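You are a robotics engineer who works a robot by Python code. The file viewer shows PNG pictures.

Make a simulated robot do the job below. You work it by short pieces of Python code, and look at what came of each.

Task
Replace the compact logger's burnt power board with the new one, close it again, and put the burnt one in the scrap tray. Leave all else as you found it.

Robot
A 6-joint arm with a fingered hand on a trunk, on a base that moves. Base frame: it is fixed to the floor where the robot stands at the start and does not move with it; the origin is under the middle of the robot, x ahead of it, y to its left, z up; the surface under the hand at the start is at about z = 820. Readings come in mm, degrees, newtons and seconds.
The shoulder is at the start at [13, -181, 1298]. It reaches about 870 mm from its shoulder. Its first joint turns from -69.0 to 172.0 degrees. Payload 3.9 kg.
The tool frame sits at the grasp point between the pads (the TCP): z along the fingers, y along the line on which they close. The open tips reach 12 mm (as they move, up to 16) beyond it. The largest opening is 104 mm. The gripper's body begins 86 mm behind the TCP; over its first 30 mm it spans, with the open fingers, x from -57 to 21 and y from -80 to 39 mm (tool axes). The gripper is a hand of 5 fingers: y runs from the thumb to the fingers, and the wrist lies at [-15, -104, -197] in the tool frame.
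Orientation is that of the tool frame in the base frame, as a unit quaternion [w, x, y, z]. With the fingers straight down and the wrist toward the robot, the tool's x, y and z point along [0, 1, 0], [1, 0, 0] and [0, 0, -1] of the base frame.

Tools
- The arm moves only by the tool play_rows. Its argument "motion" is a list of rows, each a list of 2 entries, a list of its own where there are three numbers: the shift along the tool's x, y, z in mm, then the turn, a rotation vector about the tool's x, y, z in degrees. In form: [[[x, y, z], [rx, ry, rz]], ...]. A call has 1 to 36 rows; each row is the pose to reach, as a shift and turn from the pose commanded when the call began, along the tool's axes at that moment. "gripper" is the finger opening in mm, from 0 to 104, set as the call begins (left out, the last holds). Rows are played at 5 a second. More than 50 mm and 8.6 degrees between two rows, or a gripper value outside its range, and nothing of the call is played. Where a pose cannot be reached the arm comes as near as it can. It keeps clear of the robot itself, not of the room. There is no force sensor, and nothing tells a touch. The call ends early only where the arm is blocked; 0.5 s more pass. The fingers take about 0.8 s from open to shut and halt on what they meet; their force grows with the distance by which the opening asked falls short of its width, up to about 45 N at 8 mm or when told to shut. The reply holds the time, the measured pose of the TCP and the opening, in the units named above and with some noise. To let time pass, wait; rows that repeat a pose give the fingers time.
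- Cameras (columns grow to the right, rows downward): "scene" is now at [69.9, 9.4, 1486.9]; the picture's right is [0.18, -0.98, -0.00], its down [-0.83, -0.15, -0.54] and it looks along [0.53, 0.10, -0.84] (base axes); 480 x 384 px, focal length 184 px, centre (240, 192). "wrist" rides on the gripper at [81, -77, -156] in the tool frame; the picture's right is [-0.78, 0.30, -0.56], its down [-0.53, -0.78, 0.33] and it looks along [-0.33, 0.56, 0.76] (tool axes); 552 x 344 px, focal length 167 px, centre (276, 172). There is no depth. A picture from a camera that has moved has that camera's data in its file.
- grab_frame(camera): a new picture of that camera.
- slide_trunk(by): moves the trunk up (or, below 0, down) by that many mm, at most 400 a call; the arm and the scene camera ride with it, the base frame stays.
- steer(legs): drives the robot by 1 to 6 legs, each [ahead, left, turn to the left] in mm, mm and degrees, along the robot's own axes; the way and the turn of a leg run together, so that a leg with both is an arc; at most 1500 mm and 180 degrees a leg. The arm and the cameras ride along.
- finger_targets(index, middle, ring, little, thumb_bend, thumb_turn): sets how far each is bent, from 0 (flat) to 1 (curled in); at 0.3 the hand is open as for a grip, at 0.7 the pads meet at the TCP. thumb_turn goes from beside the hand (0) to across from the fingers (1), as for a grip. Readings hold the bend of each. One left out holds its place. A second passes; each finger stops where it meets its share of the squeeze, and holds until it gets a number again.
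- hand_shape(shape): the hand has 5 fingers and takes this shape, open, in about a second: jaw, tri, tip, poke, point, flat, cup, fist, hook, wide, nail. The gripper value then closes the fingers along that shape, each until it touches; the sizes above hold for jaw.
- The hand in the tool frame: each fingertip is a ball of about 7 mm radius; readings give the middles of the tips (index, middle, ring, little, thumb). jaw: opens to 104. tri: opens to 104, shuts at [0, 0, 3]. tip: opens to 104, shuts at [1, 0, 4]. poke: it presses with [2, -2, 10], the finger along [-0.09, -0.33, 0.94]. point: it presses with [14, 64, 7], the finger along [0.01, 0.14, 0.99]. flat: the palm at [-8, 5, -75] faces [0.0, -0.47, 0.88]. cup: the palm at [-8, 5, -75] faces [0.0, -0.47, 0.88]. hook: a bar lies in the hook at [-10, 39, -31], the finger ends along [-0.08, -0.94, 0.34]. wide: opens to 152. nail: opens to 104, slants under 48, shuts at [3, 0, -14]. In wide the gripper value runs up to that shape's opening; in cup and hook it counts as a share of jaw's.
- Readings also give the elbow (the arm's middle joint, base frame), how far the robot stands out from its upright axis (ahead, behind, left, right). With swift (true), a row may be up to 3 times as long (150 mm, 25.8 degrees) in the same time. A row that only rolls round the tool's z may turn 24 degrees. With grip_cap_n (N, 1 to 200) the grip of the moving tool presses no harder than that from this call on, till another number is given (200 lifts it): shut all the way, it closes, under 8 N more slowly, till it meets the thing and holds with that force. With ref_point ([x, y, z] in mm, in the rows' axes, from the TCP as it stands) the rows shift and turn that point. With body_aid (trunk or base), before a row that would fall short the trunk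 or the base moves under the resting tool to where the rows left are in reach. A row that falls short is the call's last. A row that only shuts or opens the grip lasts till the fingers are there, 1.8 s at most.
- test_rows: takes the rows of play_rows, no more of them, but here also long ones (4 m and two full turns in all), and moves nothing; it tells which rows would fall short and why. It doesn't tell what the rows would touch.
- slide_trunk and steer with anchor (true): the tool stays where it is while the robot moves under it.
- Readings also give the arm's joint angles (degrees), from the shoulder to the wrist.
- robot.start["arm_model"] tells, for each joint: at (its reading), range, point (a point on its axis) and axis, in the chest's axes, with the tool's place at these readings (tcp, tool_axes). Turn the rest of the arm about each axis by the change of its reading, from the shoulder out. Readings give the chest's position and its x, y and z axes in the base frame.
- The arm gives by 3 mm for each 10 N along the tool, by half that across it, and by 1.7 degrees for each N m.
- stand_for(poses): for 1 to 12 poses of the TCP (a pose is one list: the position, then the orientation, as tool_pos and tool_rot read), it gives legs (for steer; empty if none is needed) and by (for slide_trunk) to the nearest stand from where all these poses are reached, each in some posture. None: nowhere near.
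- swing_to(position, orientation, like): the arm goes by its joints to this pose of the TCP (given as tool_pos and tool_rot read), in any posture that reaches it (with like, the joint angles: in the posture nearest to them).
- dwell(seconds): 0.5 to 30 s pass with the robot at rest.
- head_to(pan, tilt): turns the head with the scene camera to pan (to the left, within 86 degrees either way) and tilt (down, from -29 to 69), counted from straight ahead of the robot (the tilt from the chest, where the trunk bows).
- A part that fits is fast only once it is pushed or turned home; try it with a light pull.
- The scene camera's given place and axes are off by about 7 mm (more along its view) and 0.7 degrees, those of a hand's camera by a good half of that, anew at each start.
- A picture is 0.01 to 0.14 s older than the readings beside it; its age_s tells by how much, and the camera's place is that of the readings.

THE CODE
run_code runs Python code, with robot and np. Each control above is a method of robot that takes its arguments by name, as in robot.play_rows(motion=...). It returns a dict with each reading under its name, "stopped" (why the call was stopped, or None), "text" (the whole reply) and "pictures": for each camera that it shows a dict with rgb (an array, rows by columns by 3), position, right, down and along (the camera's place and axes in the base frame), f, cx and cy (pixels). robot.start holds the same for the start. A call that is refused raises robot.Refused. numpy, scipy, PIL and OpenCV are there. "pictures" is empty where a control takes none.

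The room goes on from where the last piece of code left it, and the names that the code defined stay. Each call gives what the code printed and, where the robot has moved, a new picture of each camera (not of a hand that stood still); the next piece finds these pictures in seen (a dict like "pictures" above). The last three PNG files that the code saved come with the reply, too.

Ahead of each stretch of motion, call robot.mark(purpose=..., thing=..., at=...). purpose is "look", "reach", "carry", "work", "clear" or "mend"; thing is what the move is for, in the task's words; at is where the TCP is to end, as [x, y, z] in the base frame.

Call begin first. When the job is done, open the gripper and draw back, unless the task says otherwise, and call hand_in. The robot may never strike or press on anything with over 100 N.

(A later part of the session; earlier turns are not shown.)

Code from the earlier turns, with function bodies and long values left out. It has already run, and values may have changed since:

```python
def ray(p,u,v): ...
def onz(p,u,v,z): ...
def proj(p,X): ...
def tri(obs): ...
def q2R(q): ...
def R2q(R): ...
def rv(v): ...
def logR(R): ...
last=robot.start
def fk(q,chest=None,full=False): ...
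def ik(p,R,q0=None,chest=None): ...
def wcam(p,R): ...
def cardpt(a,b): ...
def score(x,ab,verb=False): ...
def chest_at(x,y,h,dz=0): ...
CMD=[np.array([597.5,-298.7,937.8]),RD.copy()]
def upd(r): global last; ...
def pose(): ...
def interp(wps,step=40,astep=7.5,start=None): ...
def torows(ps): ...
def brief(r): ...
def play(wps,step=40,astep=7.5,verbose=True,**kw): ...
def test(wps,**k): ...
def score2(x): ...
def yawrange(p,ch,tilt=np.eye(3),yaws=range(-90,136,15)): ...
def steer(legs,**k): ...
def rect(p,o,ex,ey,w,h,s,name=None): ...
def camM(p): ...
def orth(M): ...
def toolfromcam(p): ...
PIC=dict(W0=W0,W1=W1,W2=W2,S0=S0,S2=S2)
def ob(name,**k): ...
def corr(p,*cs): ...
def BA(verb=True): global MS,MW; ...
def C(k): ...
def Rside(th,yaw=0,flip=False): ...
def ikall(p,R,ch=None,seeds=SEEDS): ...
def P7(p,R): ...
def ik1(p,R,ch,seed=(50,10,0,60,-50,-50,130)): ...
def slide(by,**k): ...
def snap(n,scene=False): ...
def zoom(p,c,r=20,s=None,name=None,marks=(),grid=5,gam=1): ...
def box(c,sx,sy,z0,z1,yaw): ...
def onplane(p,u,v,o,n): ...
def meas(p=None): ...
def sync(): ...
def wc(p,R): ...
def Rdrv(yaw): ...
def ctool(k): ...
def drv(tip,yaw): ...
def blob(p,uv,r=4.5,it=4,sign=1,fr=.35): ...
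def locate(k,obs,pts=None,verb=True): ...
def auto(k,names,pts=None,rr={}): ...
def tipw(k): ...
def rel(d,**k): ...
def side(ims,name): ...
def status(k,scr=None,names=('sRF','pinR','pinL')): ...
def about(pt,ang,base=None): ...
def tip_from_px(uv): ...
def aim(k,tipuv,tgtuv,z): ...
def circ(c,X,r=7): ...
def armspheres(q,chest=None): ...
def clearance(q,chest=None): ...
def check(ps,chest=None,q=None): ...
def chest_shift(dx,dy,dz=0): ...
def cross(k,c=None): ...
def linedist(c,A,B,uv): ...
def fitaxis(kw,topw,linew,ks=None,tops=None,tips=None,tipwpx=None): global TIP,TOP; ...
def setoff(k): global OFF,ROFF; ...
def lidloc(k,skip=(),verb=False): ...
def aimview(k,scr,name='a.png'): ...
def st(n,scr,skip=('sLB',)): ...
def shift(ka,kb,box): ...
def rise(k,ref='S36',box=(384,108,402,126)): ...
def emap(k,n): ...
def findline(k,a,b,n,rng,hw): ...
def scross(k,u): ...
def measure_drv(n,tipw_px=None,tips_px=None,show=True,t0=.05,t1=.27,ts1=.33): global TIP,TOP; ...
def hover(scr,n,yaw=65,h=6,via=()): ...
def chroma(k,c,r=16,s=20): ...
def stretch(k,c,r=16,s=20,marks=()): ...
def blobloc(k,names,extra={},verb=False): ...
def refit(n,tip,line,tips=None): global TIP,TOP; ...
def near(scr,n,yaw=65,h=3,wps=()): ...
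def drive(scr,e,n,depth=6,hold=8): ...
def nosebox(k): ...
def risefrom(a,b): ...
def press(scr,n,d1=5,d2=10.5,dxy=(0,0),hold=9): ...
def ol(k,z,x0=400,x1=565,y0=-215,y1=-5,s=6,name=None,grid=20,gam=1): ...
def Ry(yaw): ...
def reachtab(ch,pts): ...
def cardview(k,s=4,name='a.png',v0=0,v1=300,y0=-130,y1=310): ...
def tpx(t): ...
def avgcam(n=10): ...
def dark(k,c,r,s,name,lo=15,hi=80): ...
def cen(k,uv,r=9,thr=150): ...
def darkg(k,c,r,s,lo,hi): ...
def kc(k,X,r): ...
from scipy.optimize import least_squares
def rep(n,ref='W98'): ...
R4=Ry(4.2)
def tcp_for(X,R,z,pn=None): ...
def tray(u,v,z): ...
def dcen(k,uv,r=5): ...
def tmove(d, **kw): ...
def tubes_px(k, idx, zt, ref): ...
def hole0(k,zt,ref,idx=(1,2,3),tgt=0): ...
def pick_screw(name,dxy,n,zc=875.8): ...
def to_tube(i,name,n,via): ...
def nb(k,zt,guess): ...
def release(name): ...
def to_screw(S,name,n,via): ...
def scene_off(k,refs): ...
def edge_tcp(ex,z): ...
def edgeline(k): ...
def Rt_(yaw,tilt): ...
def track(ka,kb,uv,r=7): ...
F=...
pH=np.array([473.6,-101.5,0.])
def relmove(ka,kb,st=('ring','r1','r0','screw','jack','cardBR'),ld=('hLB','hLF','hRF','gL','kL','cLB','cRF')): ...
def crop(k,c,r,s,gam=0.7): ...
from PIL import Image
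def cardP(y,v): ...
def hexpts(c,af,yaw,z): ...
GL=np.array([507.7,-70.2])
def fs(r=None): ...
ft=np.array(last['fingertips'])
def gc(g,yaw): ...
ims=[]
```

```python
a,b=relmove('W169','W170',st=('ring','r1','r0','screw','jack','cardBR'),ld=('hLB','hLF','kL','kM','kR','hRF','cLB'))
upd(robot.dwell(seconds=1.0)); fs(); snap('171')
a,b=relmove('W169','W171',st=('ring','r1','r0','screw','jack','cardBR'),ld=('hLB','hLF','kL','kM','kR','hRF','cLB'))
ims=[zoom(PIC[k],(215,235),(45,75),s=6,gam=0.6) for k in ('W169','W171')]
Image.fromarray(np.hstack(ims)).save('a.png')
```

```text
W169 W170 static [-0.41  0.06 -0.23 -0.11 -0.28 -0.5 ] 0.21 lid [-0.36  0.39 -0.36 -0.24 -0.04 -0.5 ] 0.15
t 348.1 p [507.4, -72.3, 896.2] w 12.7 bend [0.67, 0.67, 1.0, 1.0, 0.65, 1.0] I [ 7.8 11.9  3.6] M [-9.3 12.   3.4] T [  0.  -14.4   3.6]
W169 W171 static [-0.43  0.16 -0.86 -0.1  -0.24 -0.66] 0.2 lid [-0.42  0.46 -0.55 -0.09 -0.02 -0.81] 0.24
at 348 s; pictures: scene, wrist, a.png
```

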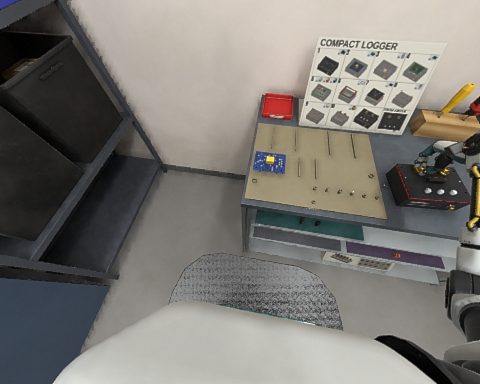

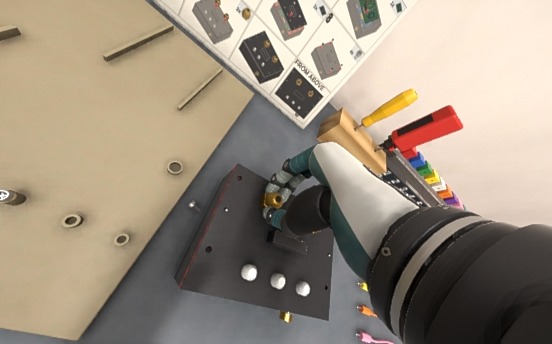

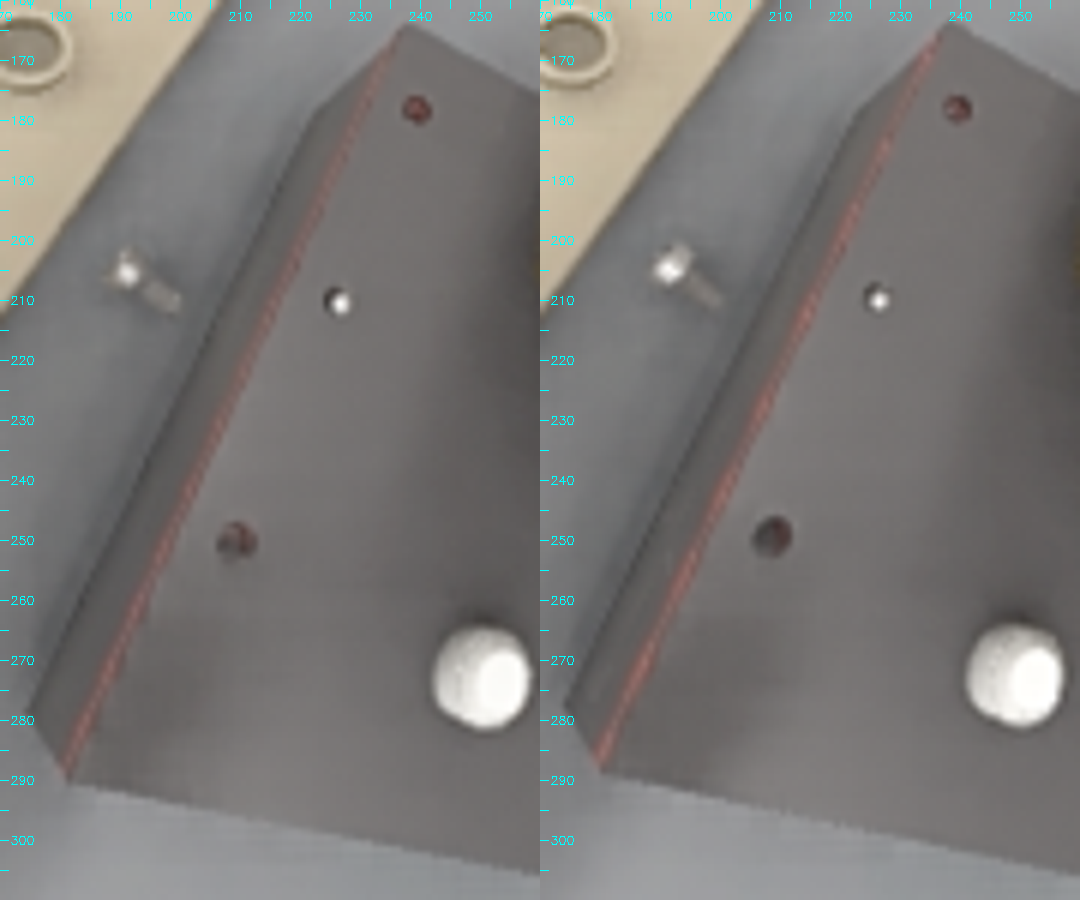

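```python
play([(CMD[0]+[0,0,3.5],CMD[1])],gripper=0,grip_cap_n=24); fs(); snap('172')
a,b=relmove('W169','W172',st=('ring','r1','r0','screw','jack','cardBR'),ld=('hLB','hLF','kL','kM','kR','hRF','cLB'))
print(dcen('W172',(278.5,199.5),3)+.5)
ims=[zoom(PIC[k],(235,225),(65,75),s=6,gam=0.6) for k in ('W169','W172')]
Image.fromarray(np.hstack(ims)).save('a.png')
```

```text
t 348.6 stop None pos [508.1 -72.4 901.3] err [ 0.4 -2.2 -2.2] rerr [-0.2  0.   0.1] w 11.5 q [29.2, 42.9, 0.0, 87.8, 42.7, -77.3, -1.7]
t 348.6 p [508.1, -72.4, 901.3] w 11.5 bend [0.68, 0.67, 1.0, 1.0, 0.65, 1.0] I [ 8.2 11.3  3.6] M [-8.6 11.8  3.3] T [ -1.3 -11.7   2.9]
W169 W172 static [-0.89  1.12 -5.44 -0.04 -0.15 -0.68] 0.28 lid [-0.63  0.87 -1.97  2.13  0.61 -0.75] 0.64
[278.59 199.44]
at 349 s; pictures: scene, wrist, a.png
```

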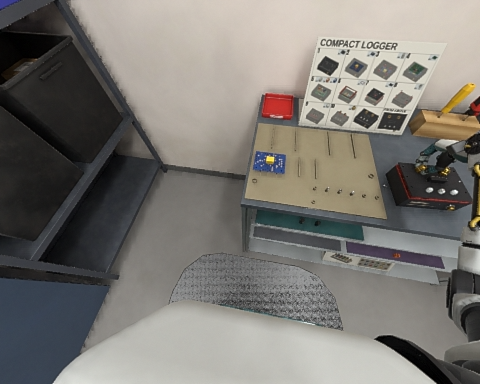

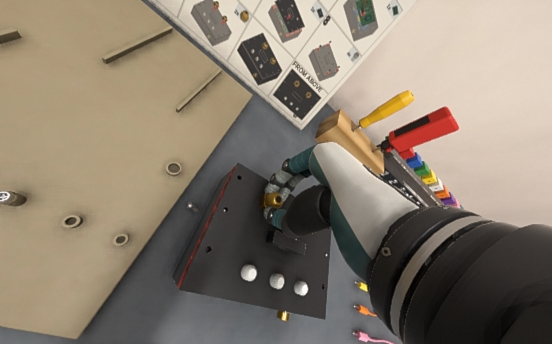

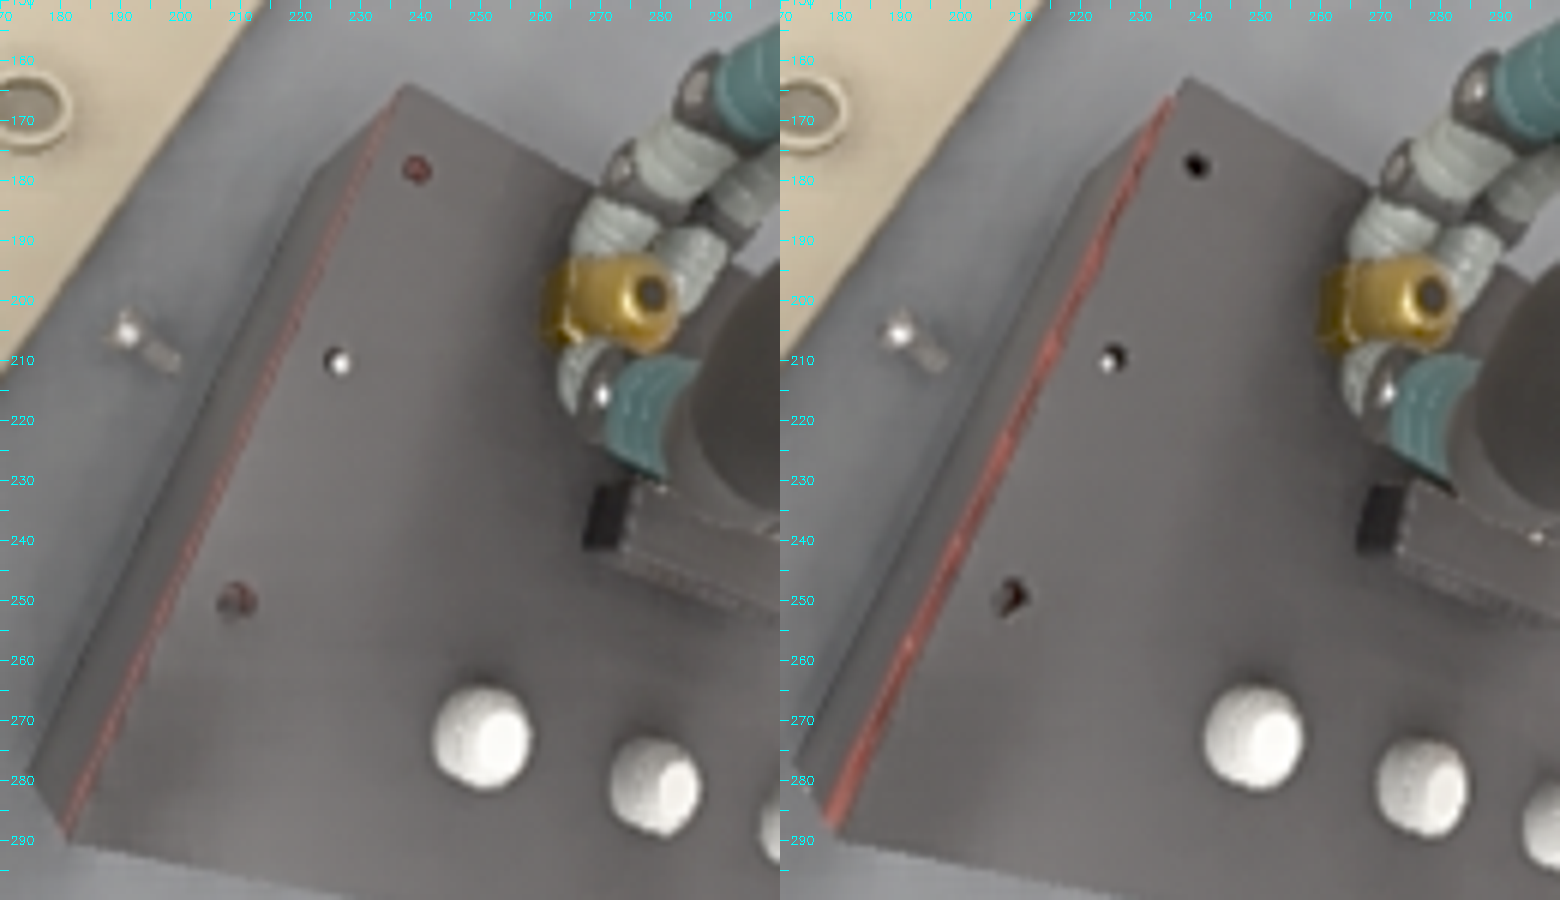

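```python
robot.mark(purpose='mend',thing='left gland',at=[506.5,-70.2,896])
play([(np.r_[gc(GL,0),896.3],Ry(0),4)],gripper=0,grip_cap_n=15); fs(); snap('173')
a,b=relmove('W169','W173',st=('ring','r1','r0','screw','jack','cardBR'),ld=('hLB','hLF','kL','kM','kR','hRF','cLB'))
if abs(b[3]-a[3])<0.6:
    play([(np.r_[gc(GL,-55),896.],Ry(-55)),(np.r_[gc(GL,-110),896.],Ry(-110))],astep=8.5); fs(); snap('174')
    ims=[zoom(PIC[k],(277,200),(30,30),s=9,gam=0.7) for k in ('W165','W173','W174')]
    Image.fromarray(np.hstack(ims)).save('a.png')
```

```text
t 349.5 stop None pos [507.9 -71.8 894.8] err [ 0.2 -1.6 -1.5] rerr [-0.3 -0.   0.3] w 11.2 q [29.1, 42.6, 0.0, 87.0, 42.7, -76.5, -2.3]
t 349.5 p [507.9, -71.8, 894.8] w 11.2 bend [0.68, 0.68, 1.0, 1.0, 0.65, 1.0] I [ 9.3 10.7  3. ] M [-9.2 10.6  3.1] T [  0.6 -13.9   2.1]
W169 W173 static [-1.21  0.48 -0.29 -0.01 -0.   -0.81] 0.24 lid [-1.23  0.67 -0.27 -0.19 -0.02 -0.79] 0.29
t 352.8 stop None pos [504.9 -69.2 896. ] err [-1.5  1.   0. ] rerr [0.  0.2 0.5] w 10.0 q [52.8, 16.4, 0.0, 52.3, -27.3, -106.0, 89.6]
t 352.8 p [504.9, -69.2, 896.0] w 10.0 bend [0.67, 0.68, 1.0, 1.0, 0.66, 1.0] I [ 8.5 10.7  3.4] M [-9.2 10.6  3.1] T [ -1.1 -14.3   3.3]
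at 353 s; pictures: scene, wrist, a.png
```

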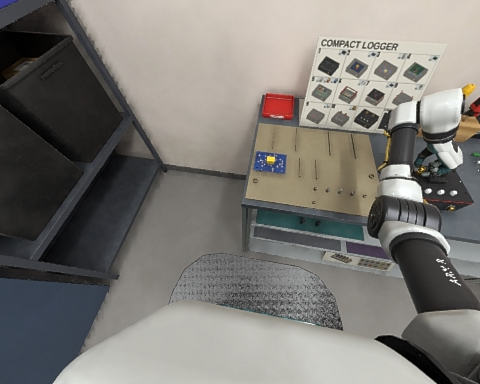

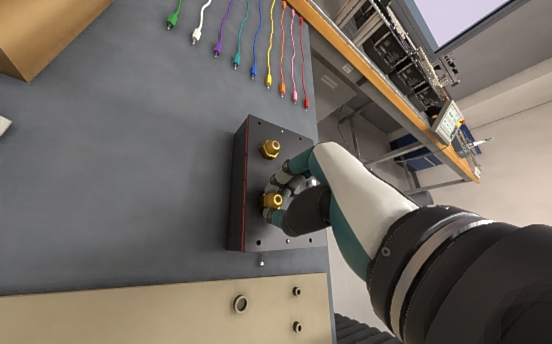

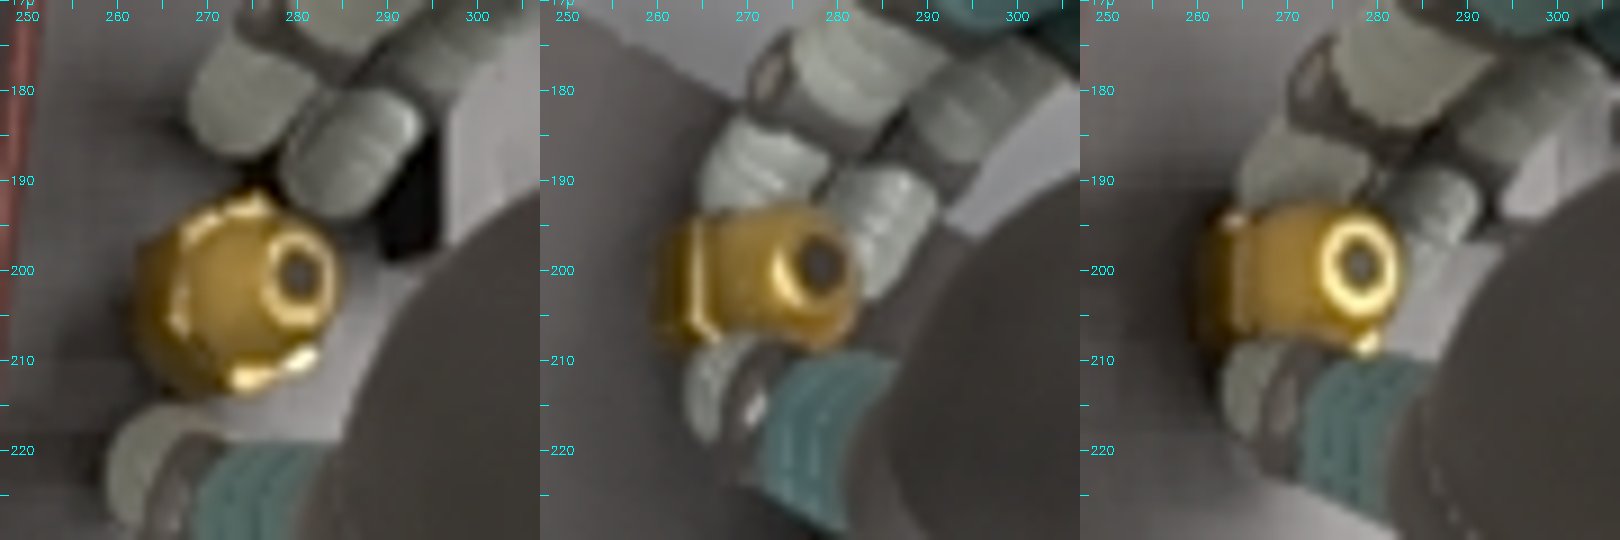

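```python
def hexang(k,uvs,z=894):
    P=np.array([onz(C(k),u,v,z)[:2] for u,v in uvs])
    def f(x):
        d=P-x[:2]; a=np.degrees(np.arctan2(d[:,1],d[:,0])); a0=x[2]+60*np.round((a-x[2])/60)
        return (d-x[3]*np.stack([np.cos(np.radians(a0)),np.sin(np.radians(a0))],1)).ravel()
    best=min((least_squares(f,[*P.mean(0),a,13]) for a in (0,20,40)),key=lambda s:s.cost)
    print(k,np.round(best.x[:2],1),'ang',round(best.x[2]%60,1),'R',round(best.x[3],1),'res',np.abs(best.fun).max().round(2))
hexang('W165',[(276,191.5),(267.5,195.5),(266,206.5),(274.5,213.5),(283,209)])
hexang('W158',[(273.5,190.3),(266.3,196),(267,206.7),(275.5,212),(282.5,207)])
hexang('W164',[(267.5,194.8),(259.5,198),(257.5,207),(265.5,215),(274,211)])
ims=[zoom(PIC[k],c,(16,16),s=16,gam=0.7) for k,c in (('W164',(266,204)),('W164',(268,156)),('W174',(271,150)))]
Image.fromarray(np.hstack(ims)).save('a.png')
```

```text
W165 [506.5 -70.9] ang 34.3 R 13.5 res 0.64
W158 [506.1 -71.6] ang 1.6 R 12.8 res 0.48
W164 [507.9 -70.4] ang 31.9 R 13.2 res 0.95
at 353 s; pictures: a.png
```

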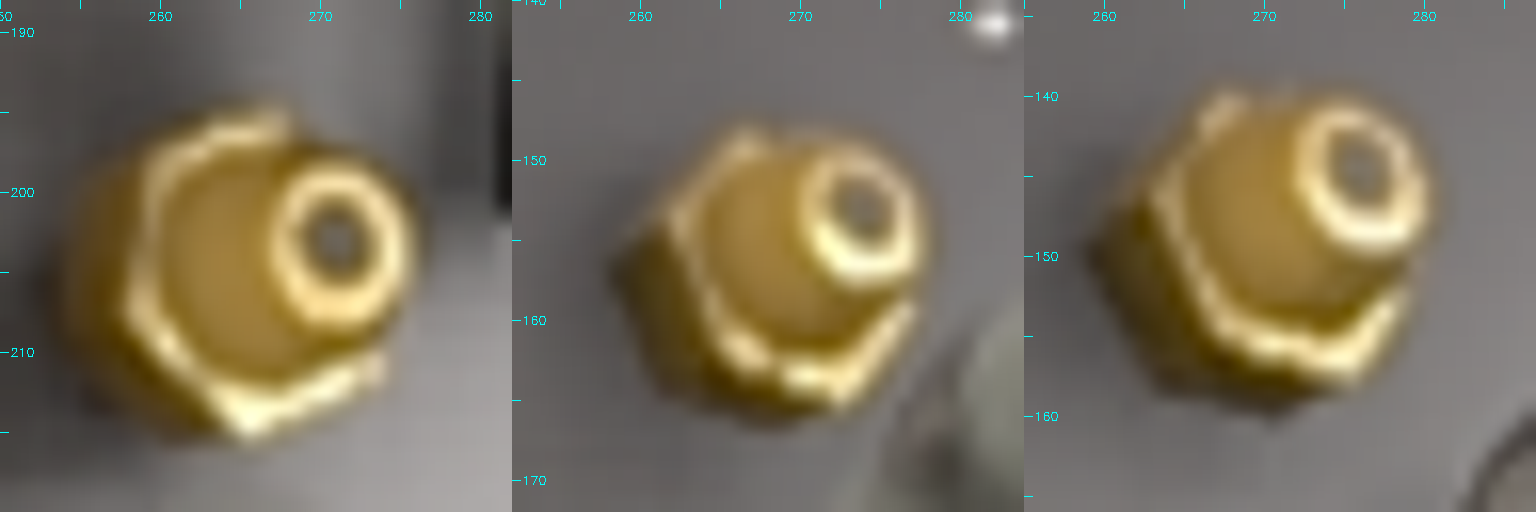

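```python
p=CMD[0].copy()
play([(p,CMD[1])],gripper=33); fs()
play([(np.r_[gc(GL,-72),896.],Ry(-72))],astep=8.5); fs(); snap('175')
play([(CMD[0],CMD[1])],gripper=0,grip_cap_n=15); fs()
play([(np.r_[gc(GL,-112),896.],Ry(-112))],astep=6); fs(); snap('176')
ims=[zoom(PIC[k],(277,200),(30,30),s=9,gam=0.7) for k in ('W175','W176')]
Image.fromarray(np.hstack(ims)).save('a.png')
```

```text
t 354.0 stop None pos [507.6 -70.8 896.1] err [ 1.2 -0.6  0.1] rerr [-0.1  0.1  0.2] w 34.2 q [52.8, 16.4, 0.0, 52.4, -27.6, -105.9, 90.0]
t 354.0 p [507.6, -70.8, 896.1] w 34.2 bend [0.57, 0.57, 0.96, 0.97, 0.56, 1.0] I [ 8.9 22.6  4. ] M [-8.  22.5  3.9] T [  0.  -25.2   2.4]
t 355.5 stop None pos [507.2 -71.2 895.6] err [ 0.4 -1.  -0.4] rerr [-0.   0.1 -0.1] w 33.7 q [38.9, 21.5, 0.0, 76.8, -15.1, -95.5, 58.2]
t 355.5 p [507.2, -71.2, 895.6] w 33.7 bend [0.57, 0.57, 0.95, 0.96, 0.57, 1.0] I [ 8.9 22.6  4. ] M [-8.  22.5  3.9] T [  0.  -25.2   2.4]
t 357.7 stop None pos [507.6 -70.3 894.3] err [ 0.8 -0.1 -1.7] rerr [-0.   0.1  0.1] w 15.9 q [38.7, 21.7, 0.0, 76.9, -14.9, -95.5, 58.1]
t 357.7 p [507.6, -70.3, 894.3] w 15.9 bend [0.69, 0.66, 1.0, 1.0, 0.61, 1.0] I [ 8.9 10.   3.8] M [-8.8 12.8  3.2] T [  1.8 -17.8   1.5]
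t 359.6 stop None pos [508.5 -71.9 895.9] err [ 2.1 -1.7 -0.1] rerr [-0.3  0.2  0.6] w 9.6 q [53.6, 16.3, 0.0, 50.9, -27.9, -106.2, 91.7]
t 359.6 p [508.5, -71.9, 895.9] w 9.6 bend [0.7, 0.65, 1.0, 1.0, 0.63, 1.0] I [9.3 6.8 3.5] M [-7.9 11.7  5. ] T [ -0.4 -15.3   2.8]
at 360 s; pictures: scene, wrist, a.png
```

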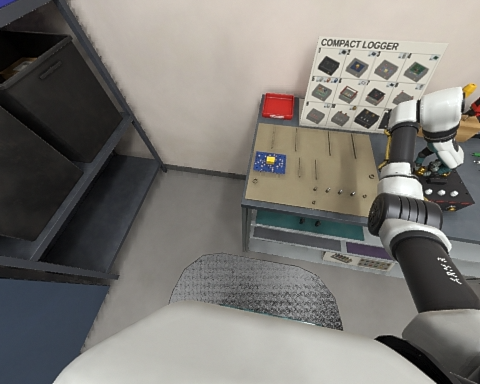

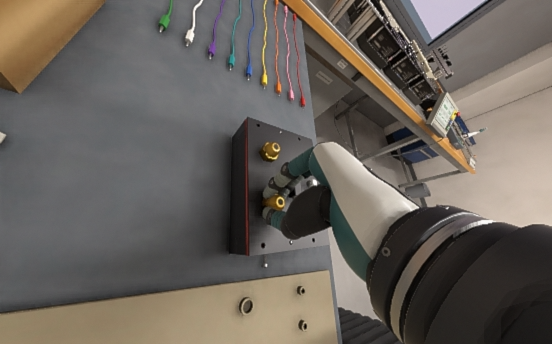

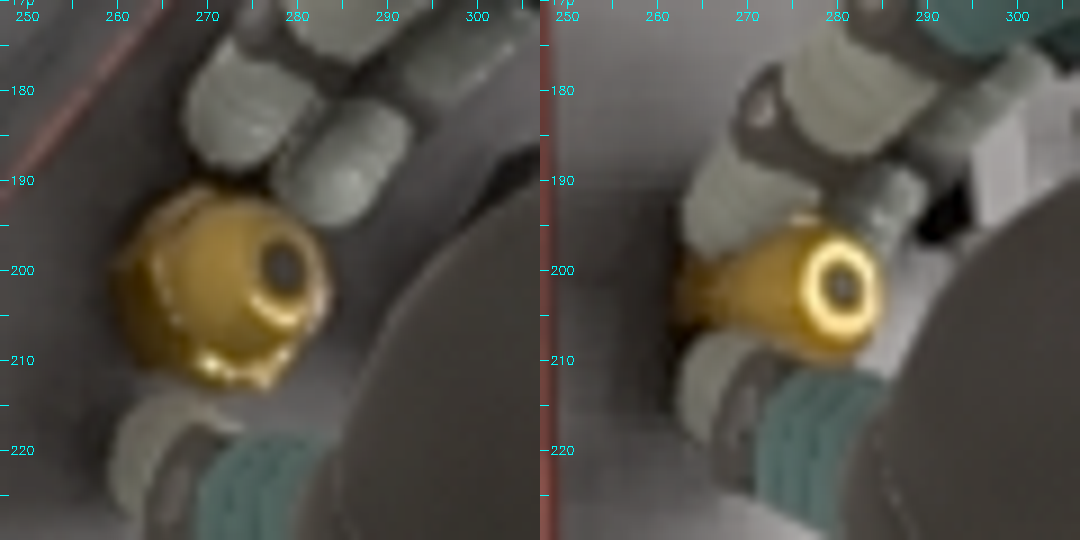

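```python
robot.mark(purpose='carry',thing='lid',at=[507,-70,930])
play([(CMD[0]+[0.8,-0.7,6],CMD[1],3)],gripper=0,grip_cap_n=28); fs(); snap('177')
STa=('ring','r1','r0','screw','pl1','pl2','pl3','pl4','pl5'); LDa=('hLB','hLF','hRB','gR','cLB')
a,b=relmove('W176','W177',st=STa,ld=LDa)
ims=[zoom(PIC[k],(275,190),(55,80),s=6,gam=0.7) for k in ('W176','W177')]
Image.fromarray(np.hstack(ims)).save('a.png')
```

```text
t 360.8 stop None pos [510.  -71.5 898.3] err [ 2.8 -0.6 -3.7] rerr [-0.1 -0.1  0.2] w 5.9 q [54.2, 16.4, 0.0, 50.7, -27.7, -106.6, 91.8]
t 360.8 p [510.0, -71.5, 898.3] w 5.9 bend [0.71, 0.64, 1.0, 1.0, 0.64, 1.0] I [6.9 4.4 2.5] M [-7.1 13.3  5.4] T [ -3.8 -13.9   1.6]
W176 W177 static [-0.94 -1.23 -1.97 -0.32  0.29  0.25] 0.39 lid [-2.42 -0.43 -0.89  0.44 -0.03  0.59] 0.26
at 361 s; pictures: scene, wrist, a.png
```

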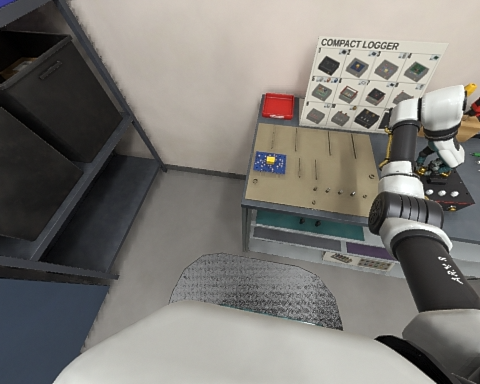

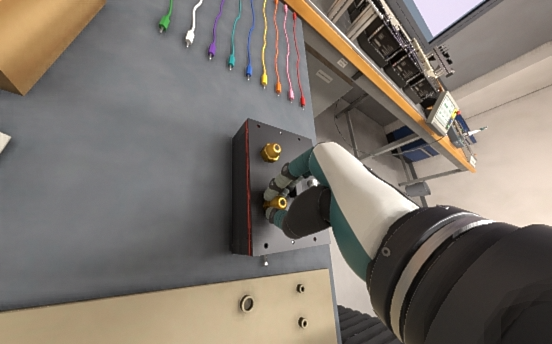

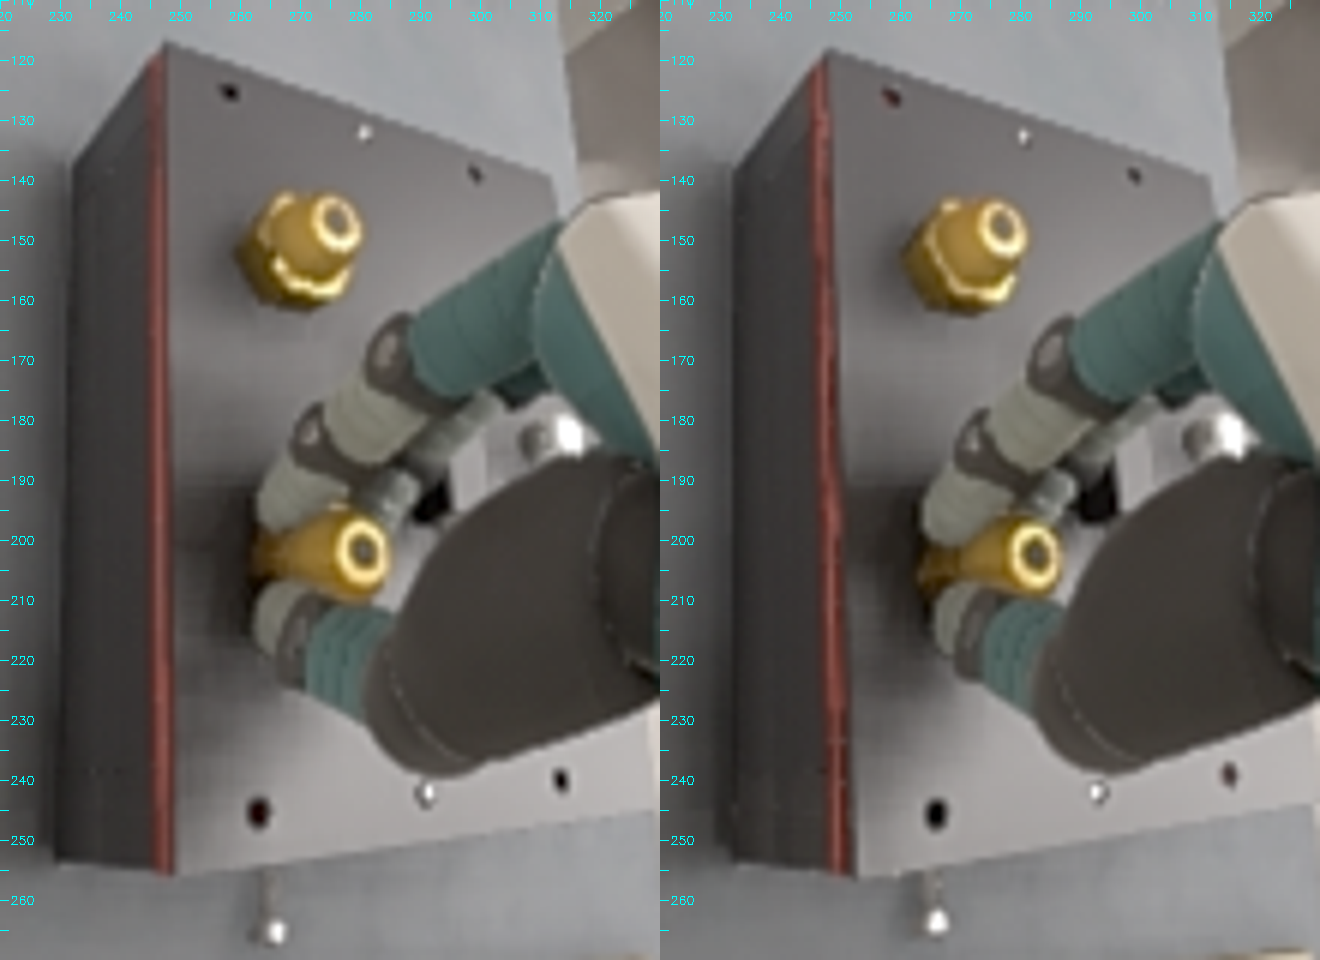

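```python
robot.mark(purpose='clear',thing='left gland',at=[507,-70,920])
play([(np.r_[gc(GL,-112)+[0.8,-0.7],896.8],Ry(-112),3)]); fs()
play([(CMD[0],CMD[1])],gripper=32); fs(); snap('178')
print(pH)
robot.mark(purpose='reach',thing='lid handle',at=[474.8,-108.2,896])
play([(CMD[0]+[0,0,24],Ry(-110)),(np.array([490,-90,925.]),Ry(-55)),(np.array([474.5,-108.2,918.]),R4)],astep=8.5,gripper=26); fs(); snap('179')
ims=[zoom(PIC['W178'],(277,200),(30,30),s=12,gam=0.7),zoom(PIC['W179'],(272,200),(45,30),s=12,gam=0.7)]
Image.fromarray(np.hstack(ims)).save('a.png')
```

```text
t 361.7 stop None pos [511.2 -71.4 898.3] err [ 4.  -0.5  1.5] rerr [-0.2 -0.1  0.2] w 5.0 q [54.3, 16.3, 0.0, 50.0, -27.8, -106.0, 92.1]
t 361.7 p [511.2, -71.4, 898.3] w 5.0 bend [0.72, 0.64, 1.0, 1.0, 0.64, 1.0] I [7.9 1.7 2. ] M [-8.3 13.3  6.2] T [ -4.5 -12.5   1.1]
t 363.1 stop None pos [507.4 -71.5 894.9] err [ 0.2 -0.6 -1.9] rerr [ 0.   0.1 -0.1] w 33.3 q [54.3, 16.4, 0.0, 49.8, -27.5, -106.3, 92.1]
t 363.1 p [507.4, -71.5, 894.9] w 33.3 bend [0.58, 0.58, 0.95, 0.96, 0.57, 1.0] I [ 9.5 22.7  3.7] M [-8.8 23.7  4.1] T [ -0.5 -23.3   3.3]
[ 473.6 -101.5    0. ]
t 366.6 stop None pos [ 474.7 -110.2  917.7] err [ 0.2 -2.  -0.3] rerr [-0.2  0.3  0.1] w 24.6 q [23.4, 55.2, 0.0, 89.0, 57.6, -72.9, -4.8]
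t 366.6 p [474.7, -110.2, 917.7] w 24.6 bend [0.59, 0.6, 0.95, 0.96, 0.61, 1.0] I [ 8.4 19.9  3.4] M [-9.  19.4  4.3] T [  0.3 -21.    2.7]
at 367 s; pictures: scene, wrist, a.png
```

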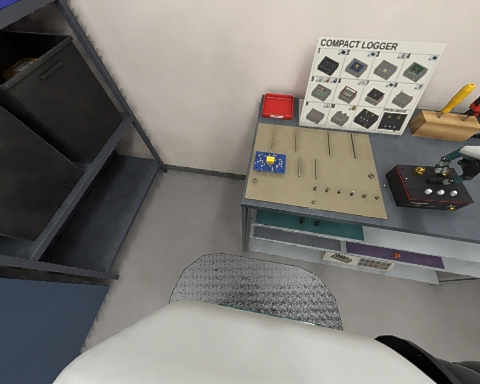

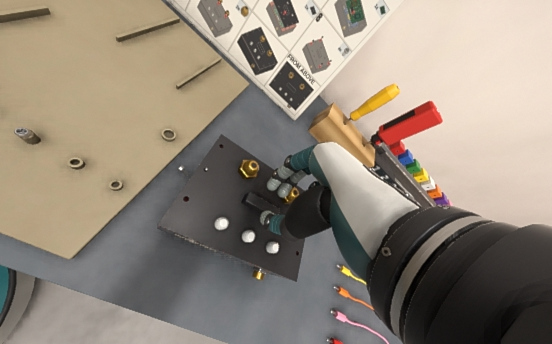

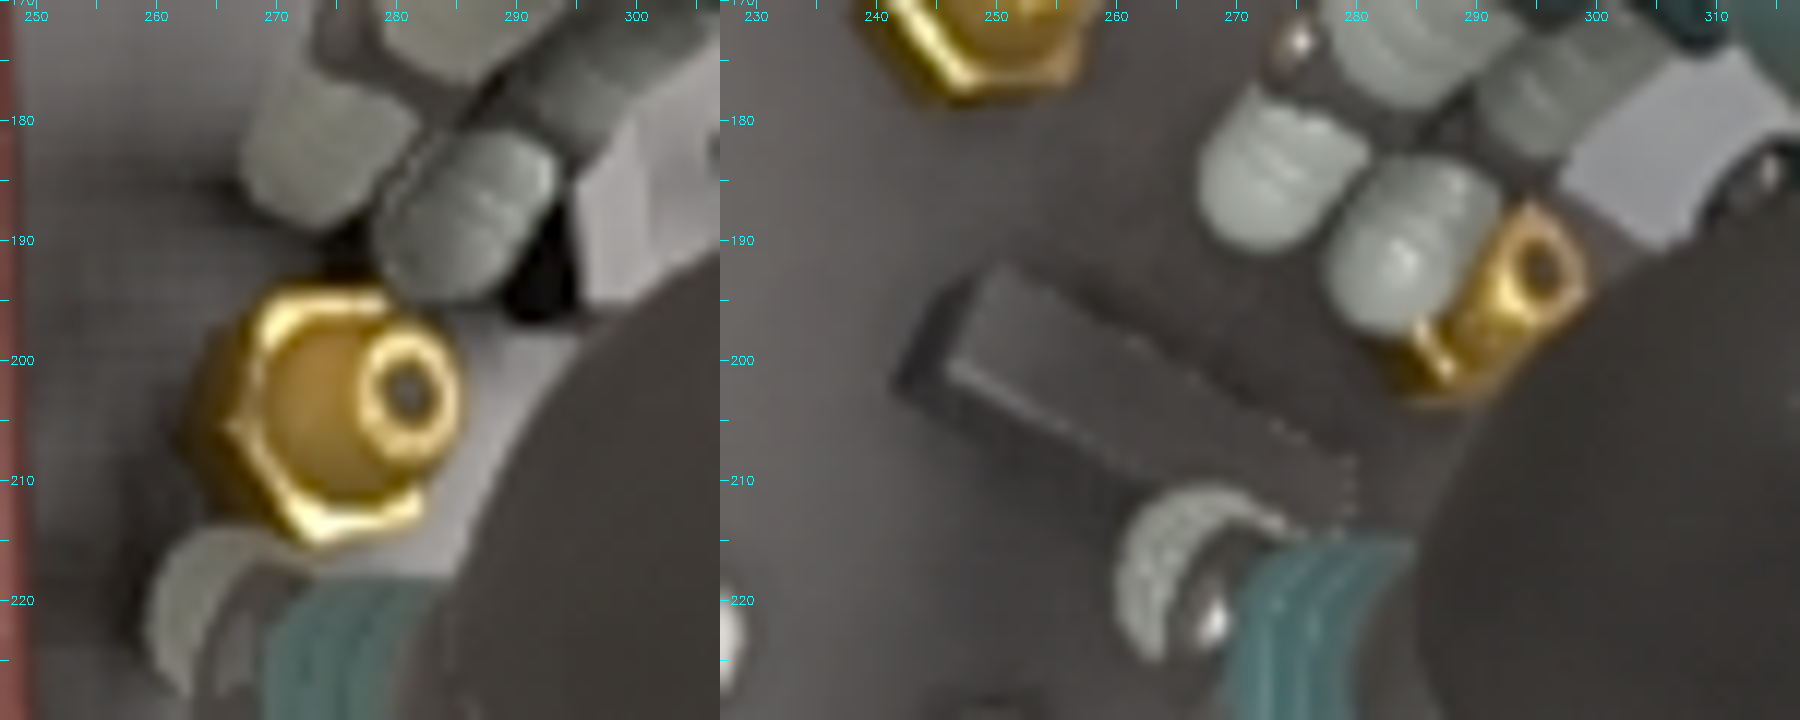

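```python
hexang('W178',[(278.5,194),(269,194.5),(265.5,205.5),(273,215.3),(282,212.5)])
p=C('W179')
for uv in [(250.3,192),(245.7,200.8),(280,208)]:
    print(np.round(onz(p,*uv,897.4),1))
print(np.round(onz(p,241.5,202.5,882),1),np.round(onz(p,246,194,882),1))
print(toolfromcam(PIC['W179'])[0])
zoom(PIC['W179'],(235,205),(85,80),s=6,name='a.png',gam=0.7,marks=[proj(p,np.array(F[n],float)) for n in ('hLB','hLF','hRF','cLB','kL','kM','kR','cRF')])
```

```text
W178 [504.8 -70.2] ang 12.9 R 13.9 res 0.75
[475.4 -83.6 897.4]
[462.6 -83.8 897.4]
[ 481.  -130.   897.4]
[464.  -84.5 882. ] [476.9 -84.1 882. ]
[ 474.24 -109.76  916.84]
a.png origin 150 125 scale 6
at 367 s; pictures: a.png
```

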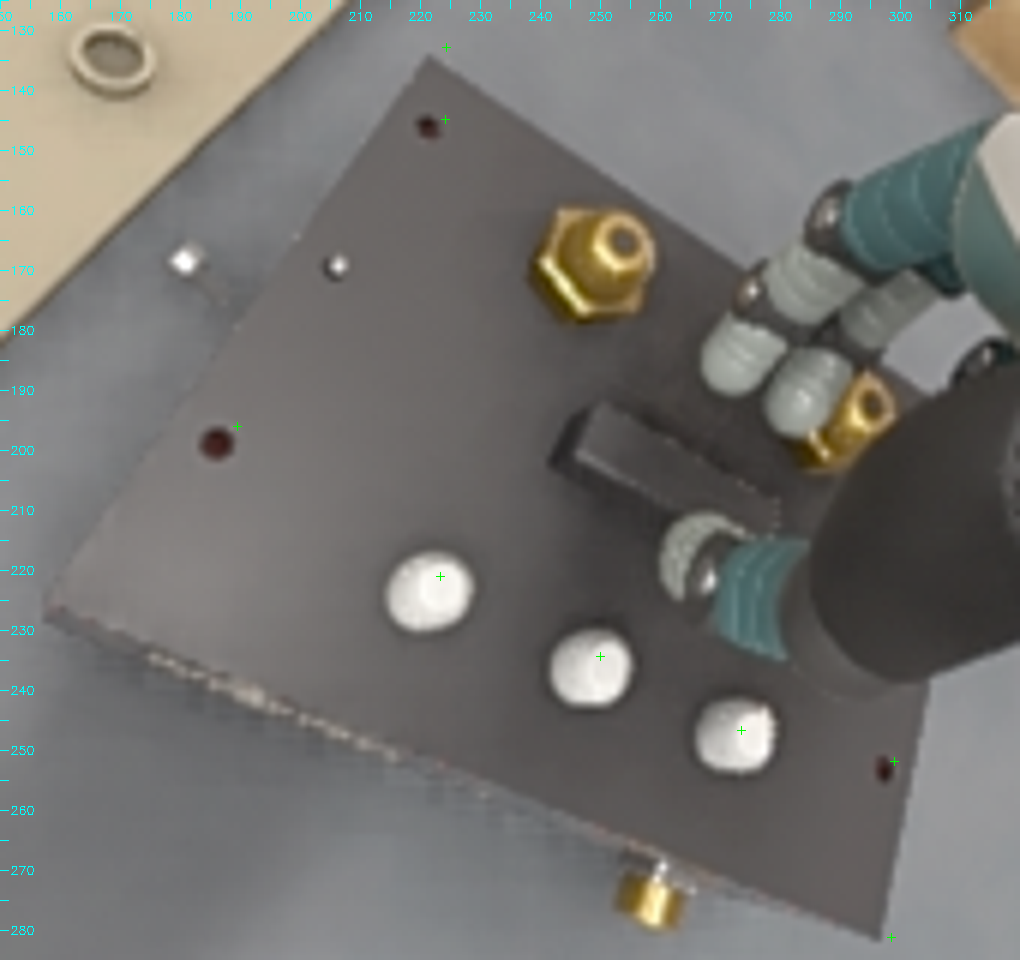

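```python
def marks_on(k,names,c,r,s,name,gam=0.7):
    p=C(k); zoom(PIC[k],c,r,s=s,name=name,gam=gam,marks=[proj(p,np.array(F[n],float)) for n in names])
NM=('ring','r1','r0','screw','jack','cardBR','hLB','hLF','hRF','cLB','kL','kM','kR','cRF','gL','gR')
marks_on('W179',NM,(190,195),(130,100),6,'a.png')
marks_on('W169',NM,(200,225),(140,110),6,'b.png')
```

```text
a.png origin 60 95 scale 6
b.png origin 60 115 scale 6
at 367 s; pictures: a.png, b.png
```

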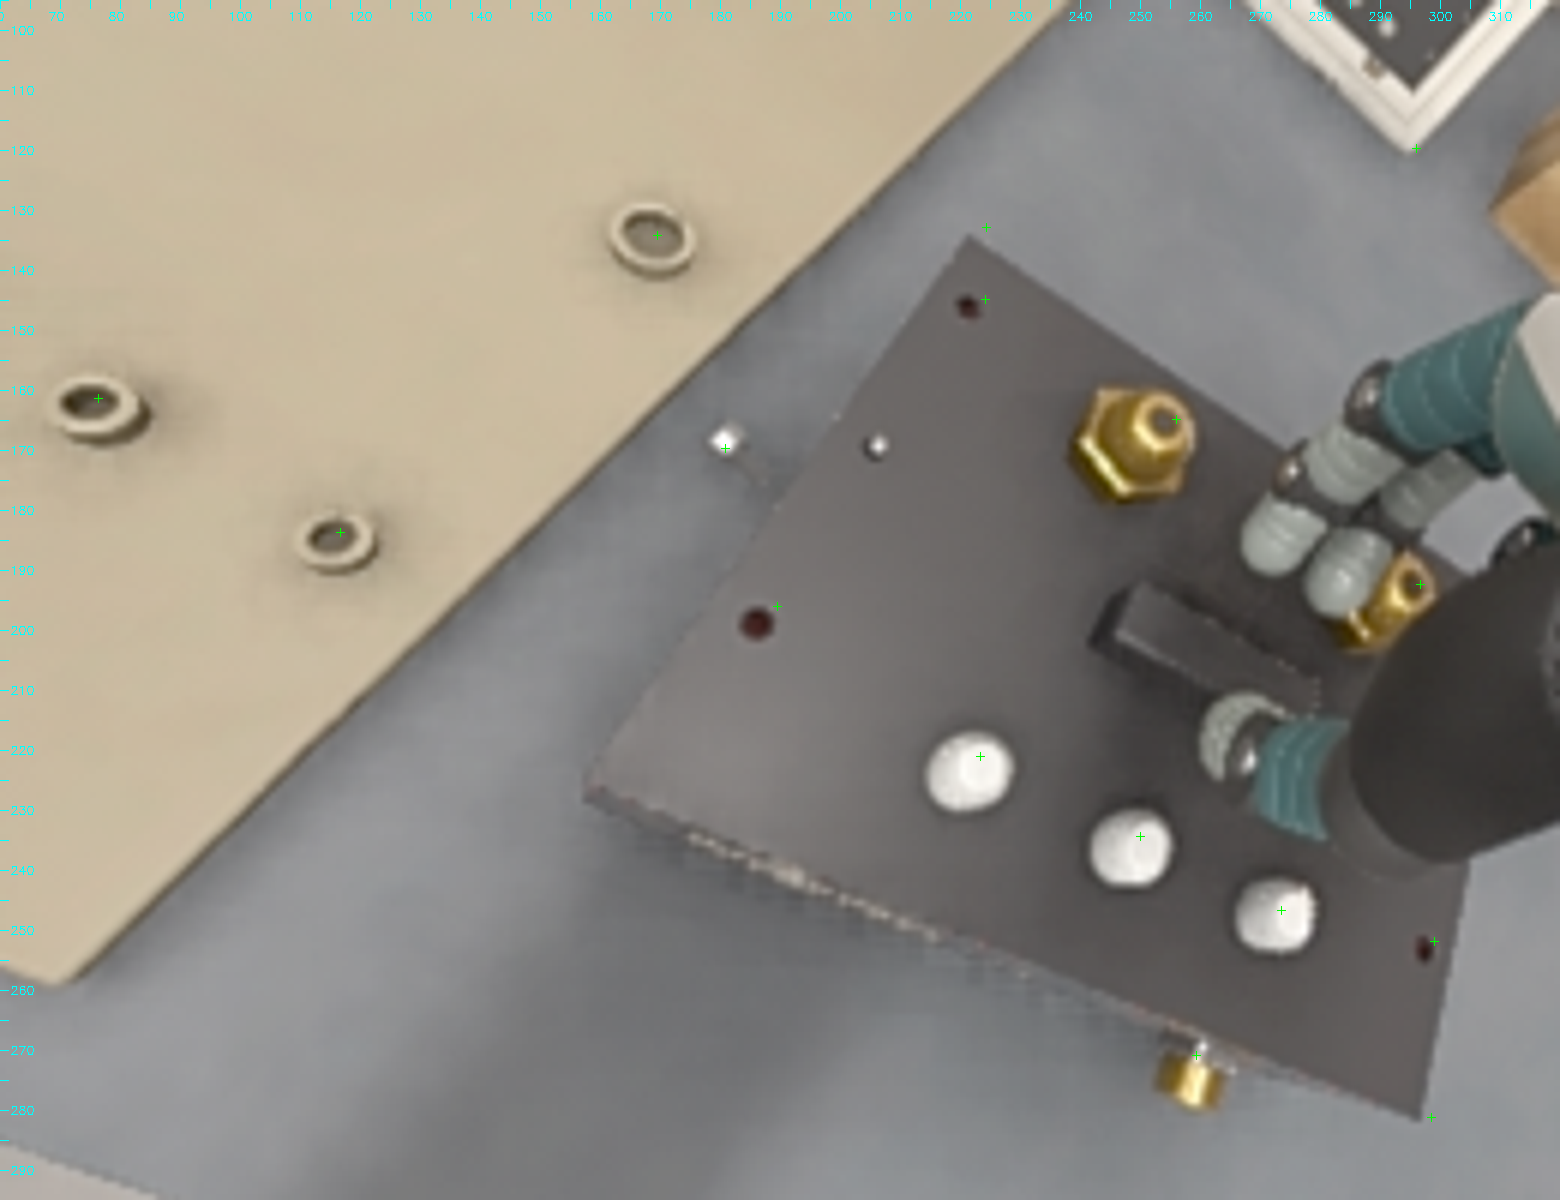

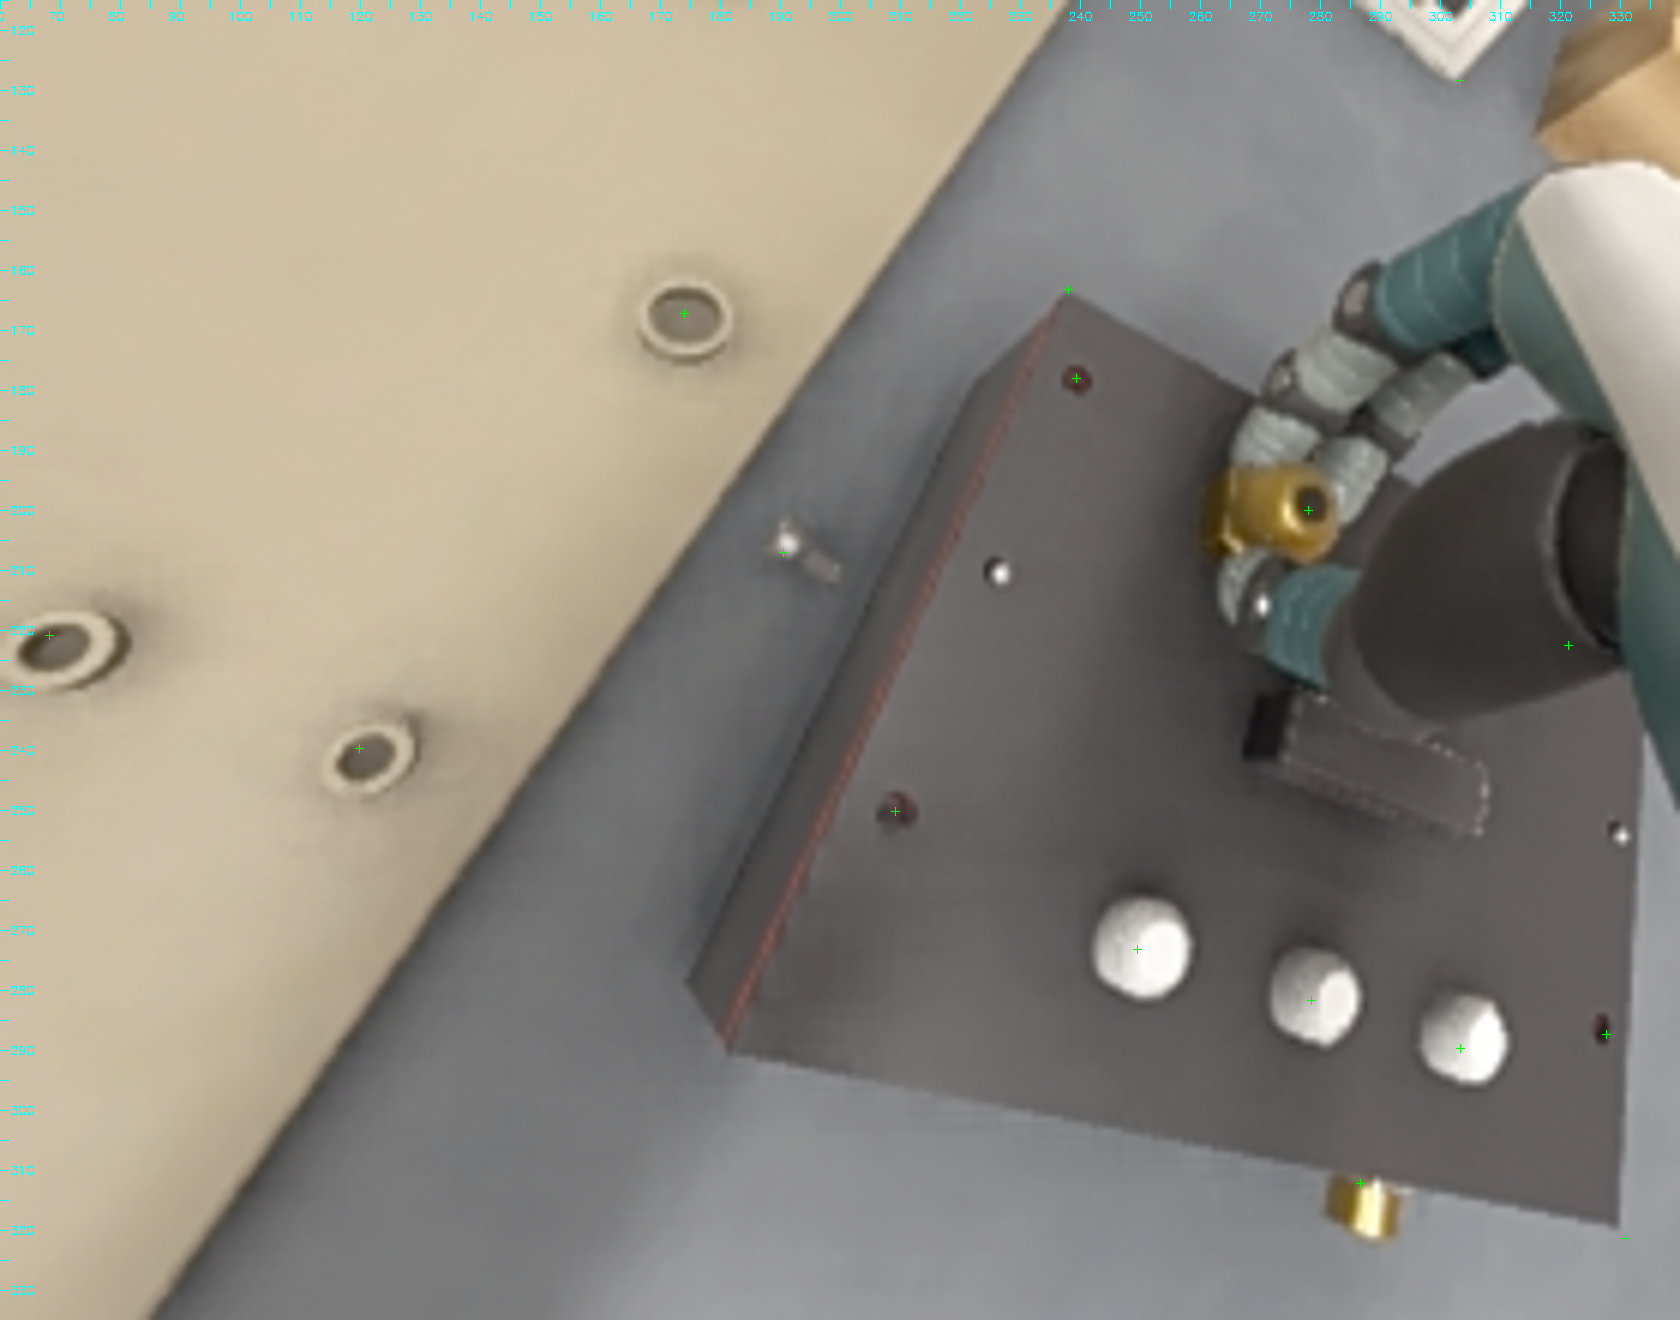

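```python
pH3=np.array([472.3,-106.6])
robot.mark(purpose='reach',thing='lid handle',at=[472.3,-106.6,895])
play([(np.r_[pH3,906],R4),(np.r_[pH3,895.2],R4,6)]); fs(); snap('180')
play([(CMD[0],CMD[1])],gripper=0,grip_cap_n=8); fs(); 
upd(robot.dwell(seconds=0.5)); fs(); snap('181')
ims=[zoom(PIC[k],(272,200),(35,30),s=12,gam=0.6) for k in ('W180','W181')]
Image.fromarray(np.hstack(ims)).save('a.png')
for k in ('W180','W181'): print(toolfromcam(PIC[k])[0])
```

```text
t 368.1 stop None pos [ 472.4 -106.9  894.6] err [ 0.1 -0.3 -0.6] rerr [-0.2  0.2 -0.2] w 24.7 q [21.3, 53.8, 0.0, 88.4, 56.4, -70.4, -5.2]
t 368.1 p [472.4, -106.9, 894.6] w 24.7 bend [0.59, 0.6, 0.95, 0.96, 0.61, 1.0] I [ 8.4 19.9  3.4] M [-9.  19.4  4.3] T [  0.3 -21.    2.7]
t 368.8 stop None pos [ 472.4 -107.1  895. ] err [ 0.1 -0.5 -0.2] rerr [-0.2  0.2 -0.2] w 6.8 q [21.4, 53.8, 0.0, 88.4, 56.4, -70.4, -5.3]
t 368.8 p [472.4, -107.1, 895.0] w 6.8 bend [0.66, 0.67, 0.95, 0.96, 0.66, 1.0] I [ 9.1 10.4  4.9] M [-8.9 10.5  3.8] T [  0.5 -13.3   3.3]
t 369.3 p [473.1, -107.4, 897.3] w 3.2 bend [0.68, 0.69, 0.97, 0.98, 0.68, 1.0] I [7.8 7.6 5. ] M [-9.   9.5  4. ] T [  0.2 -12.    2.8]
[ 473.55 -108.06  895.31]
[ 473.57 -107.48  897.07]
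at 369 s; pictures: scene, wrist, a.png
```

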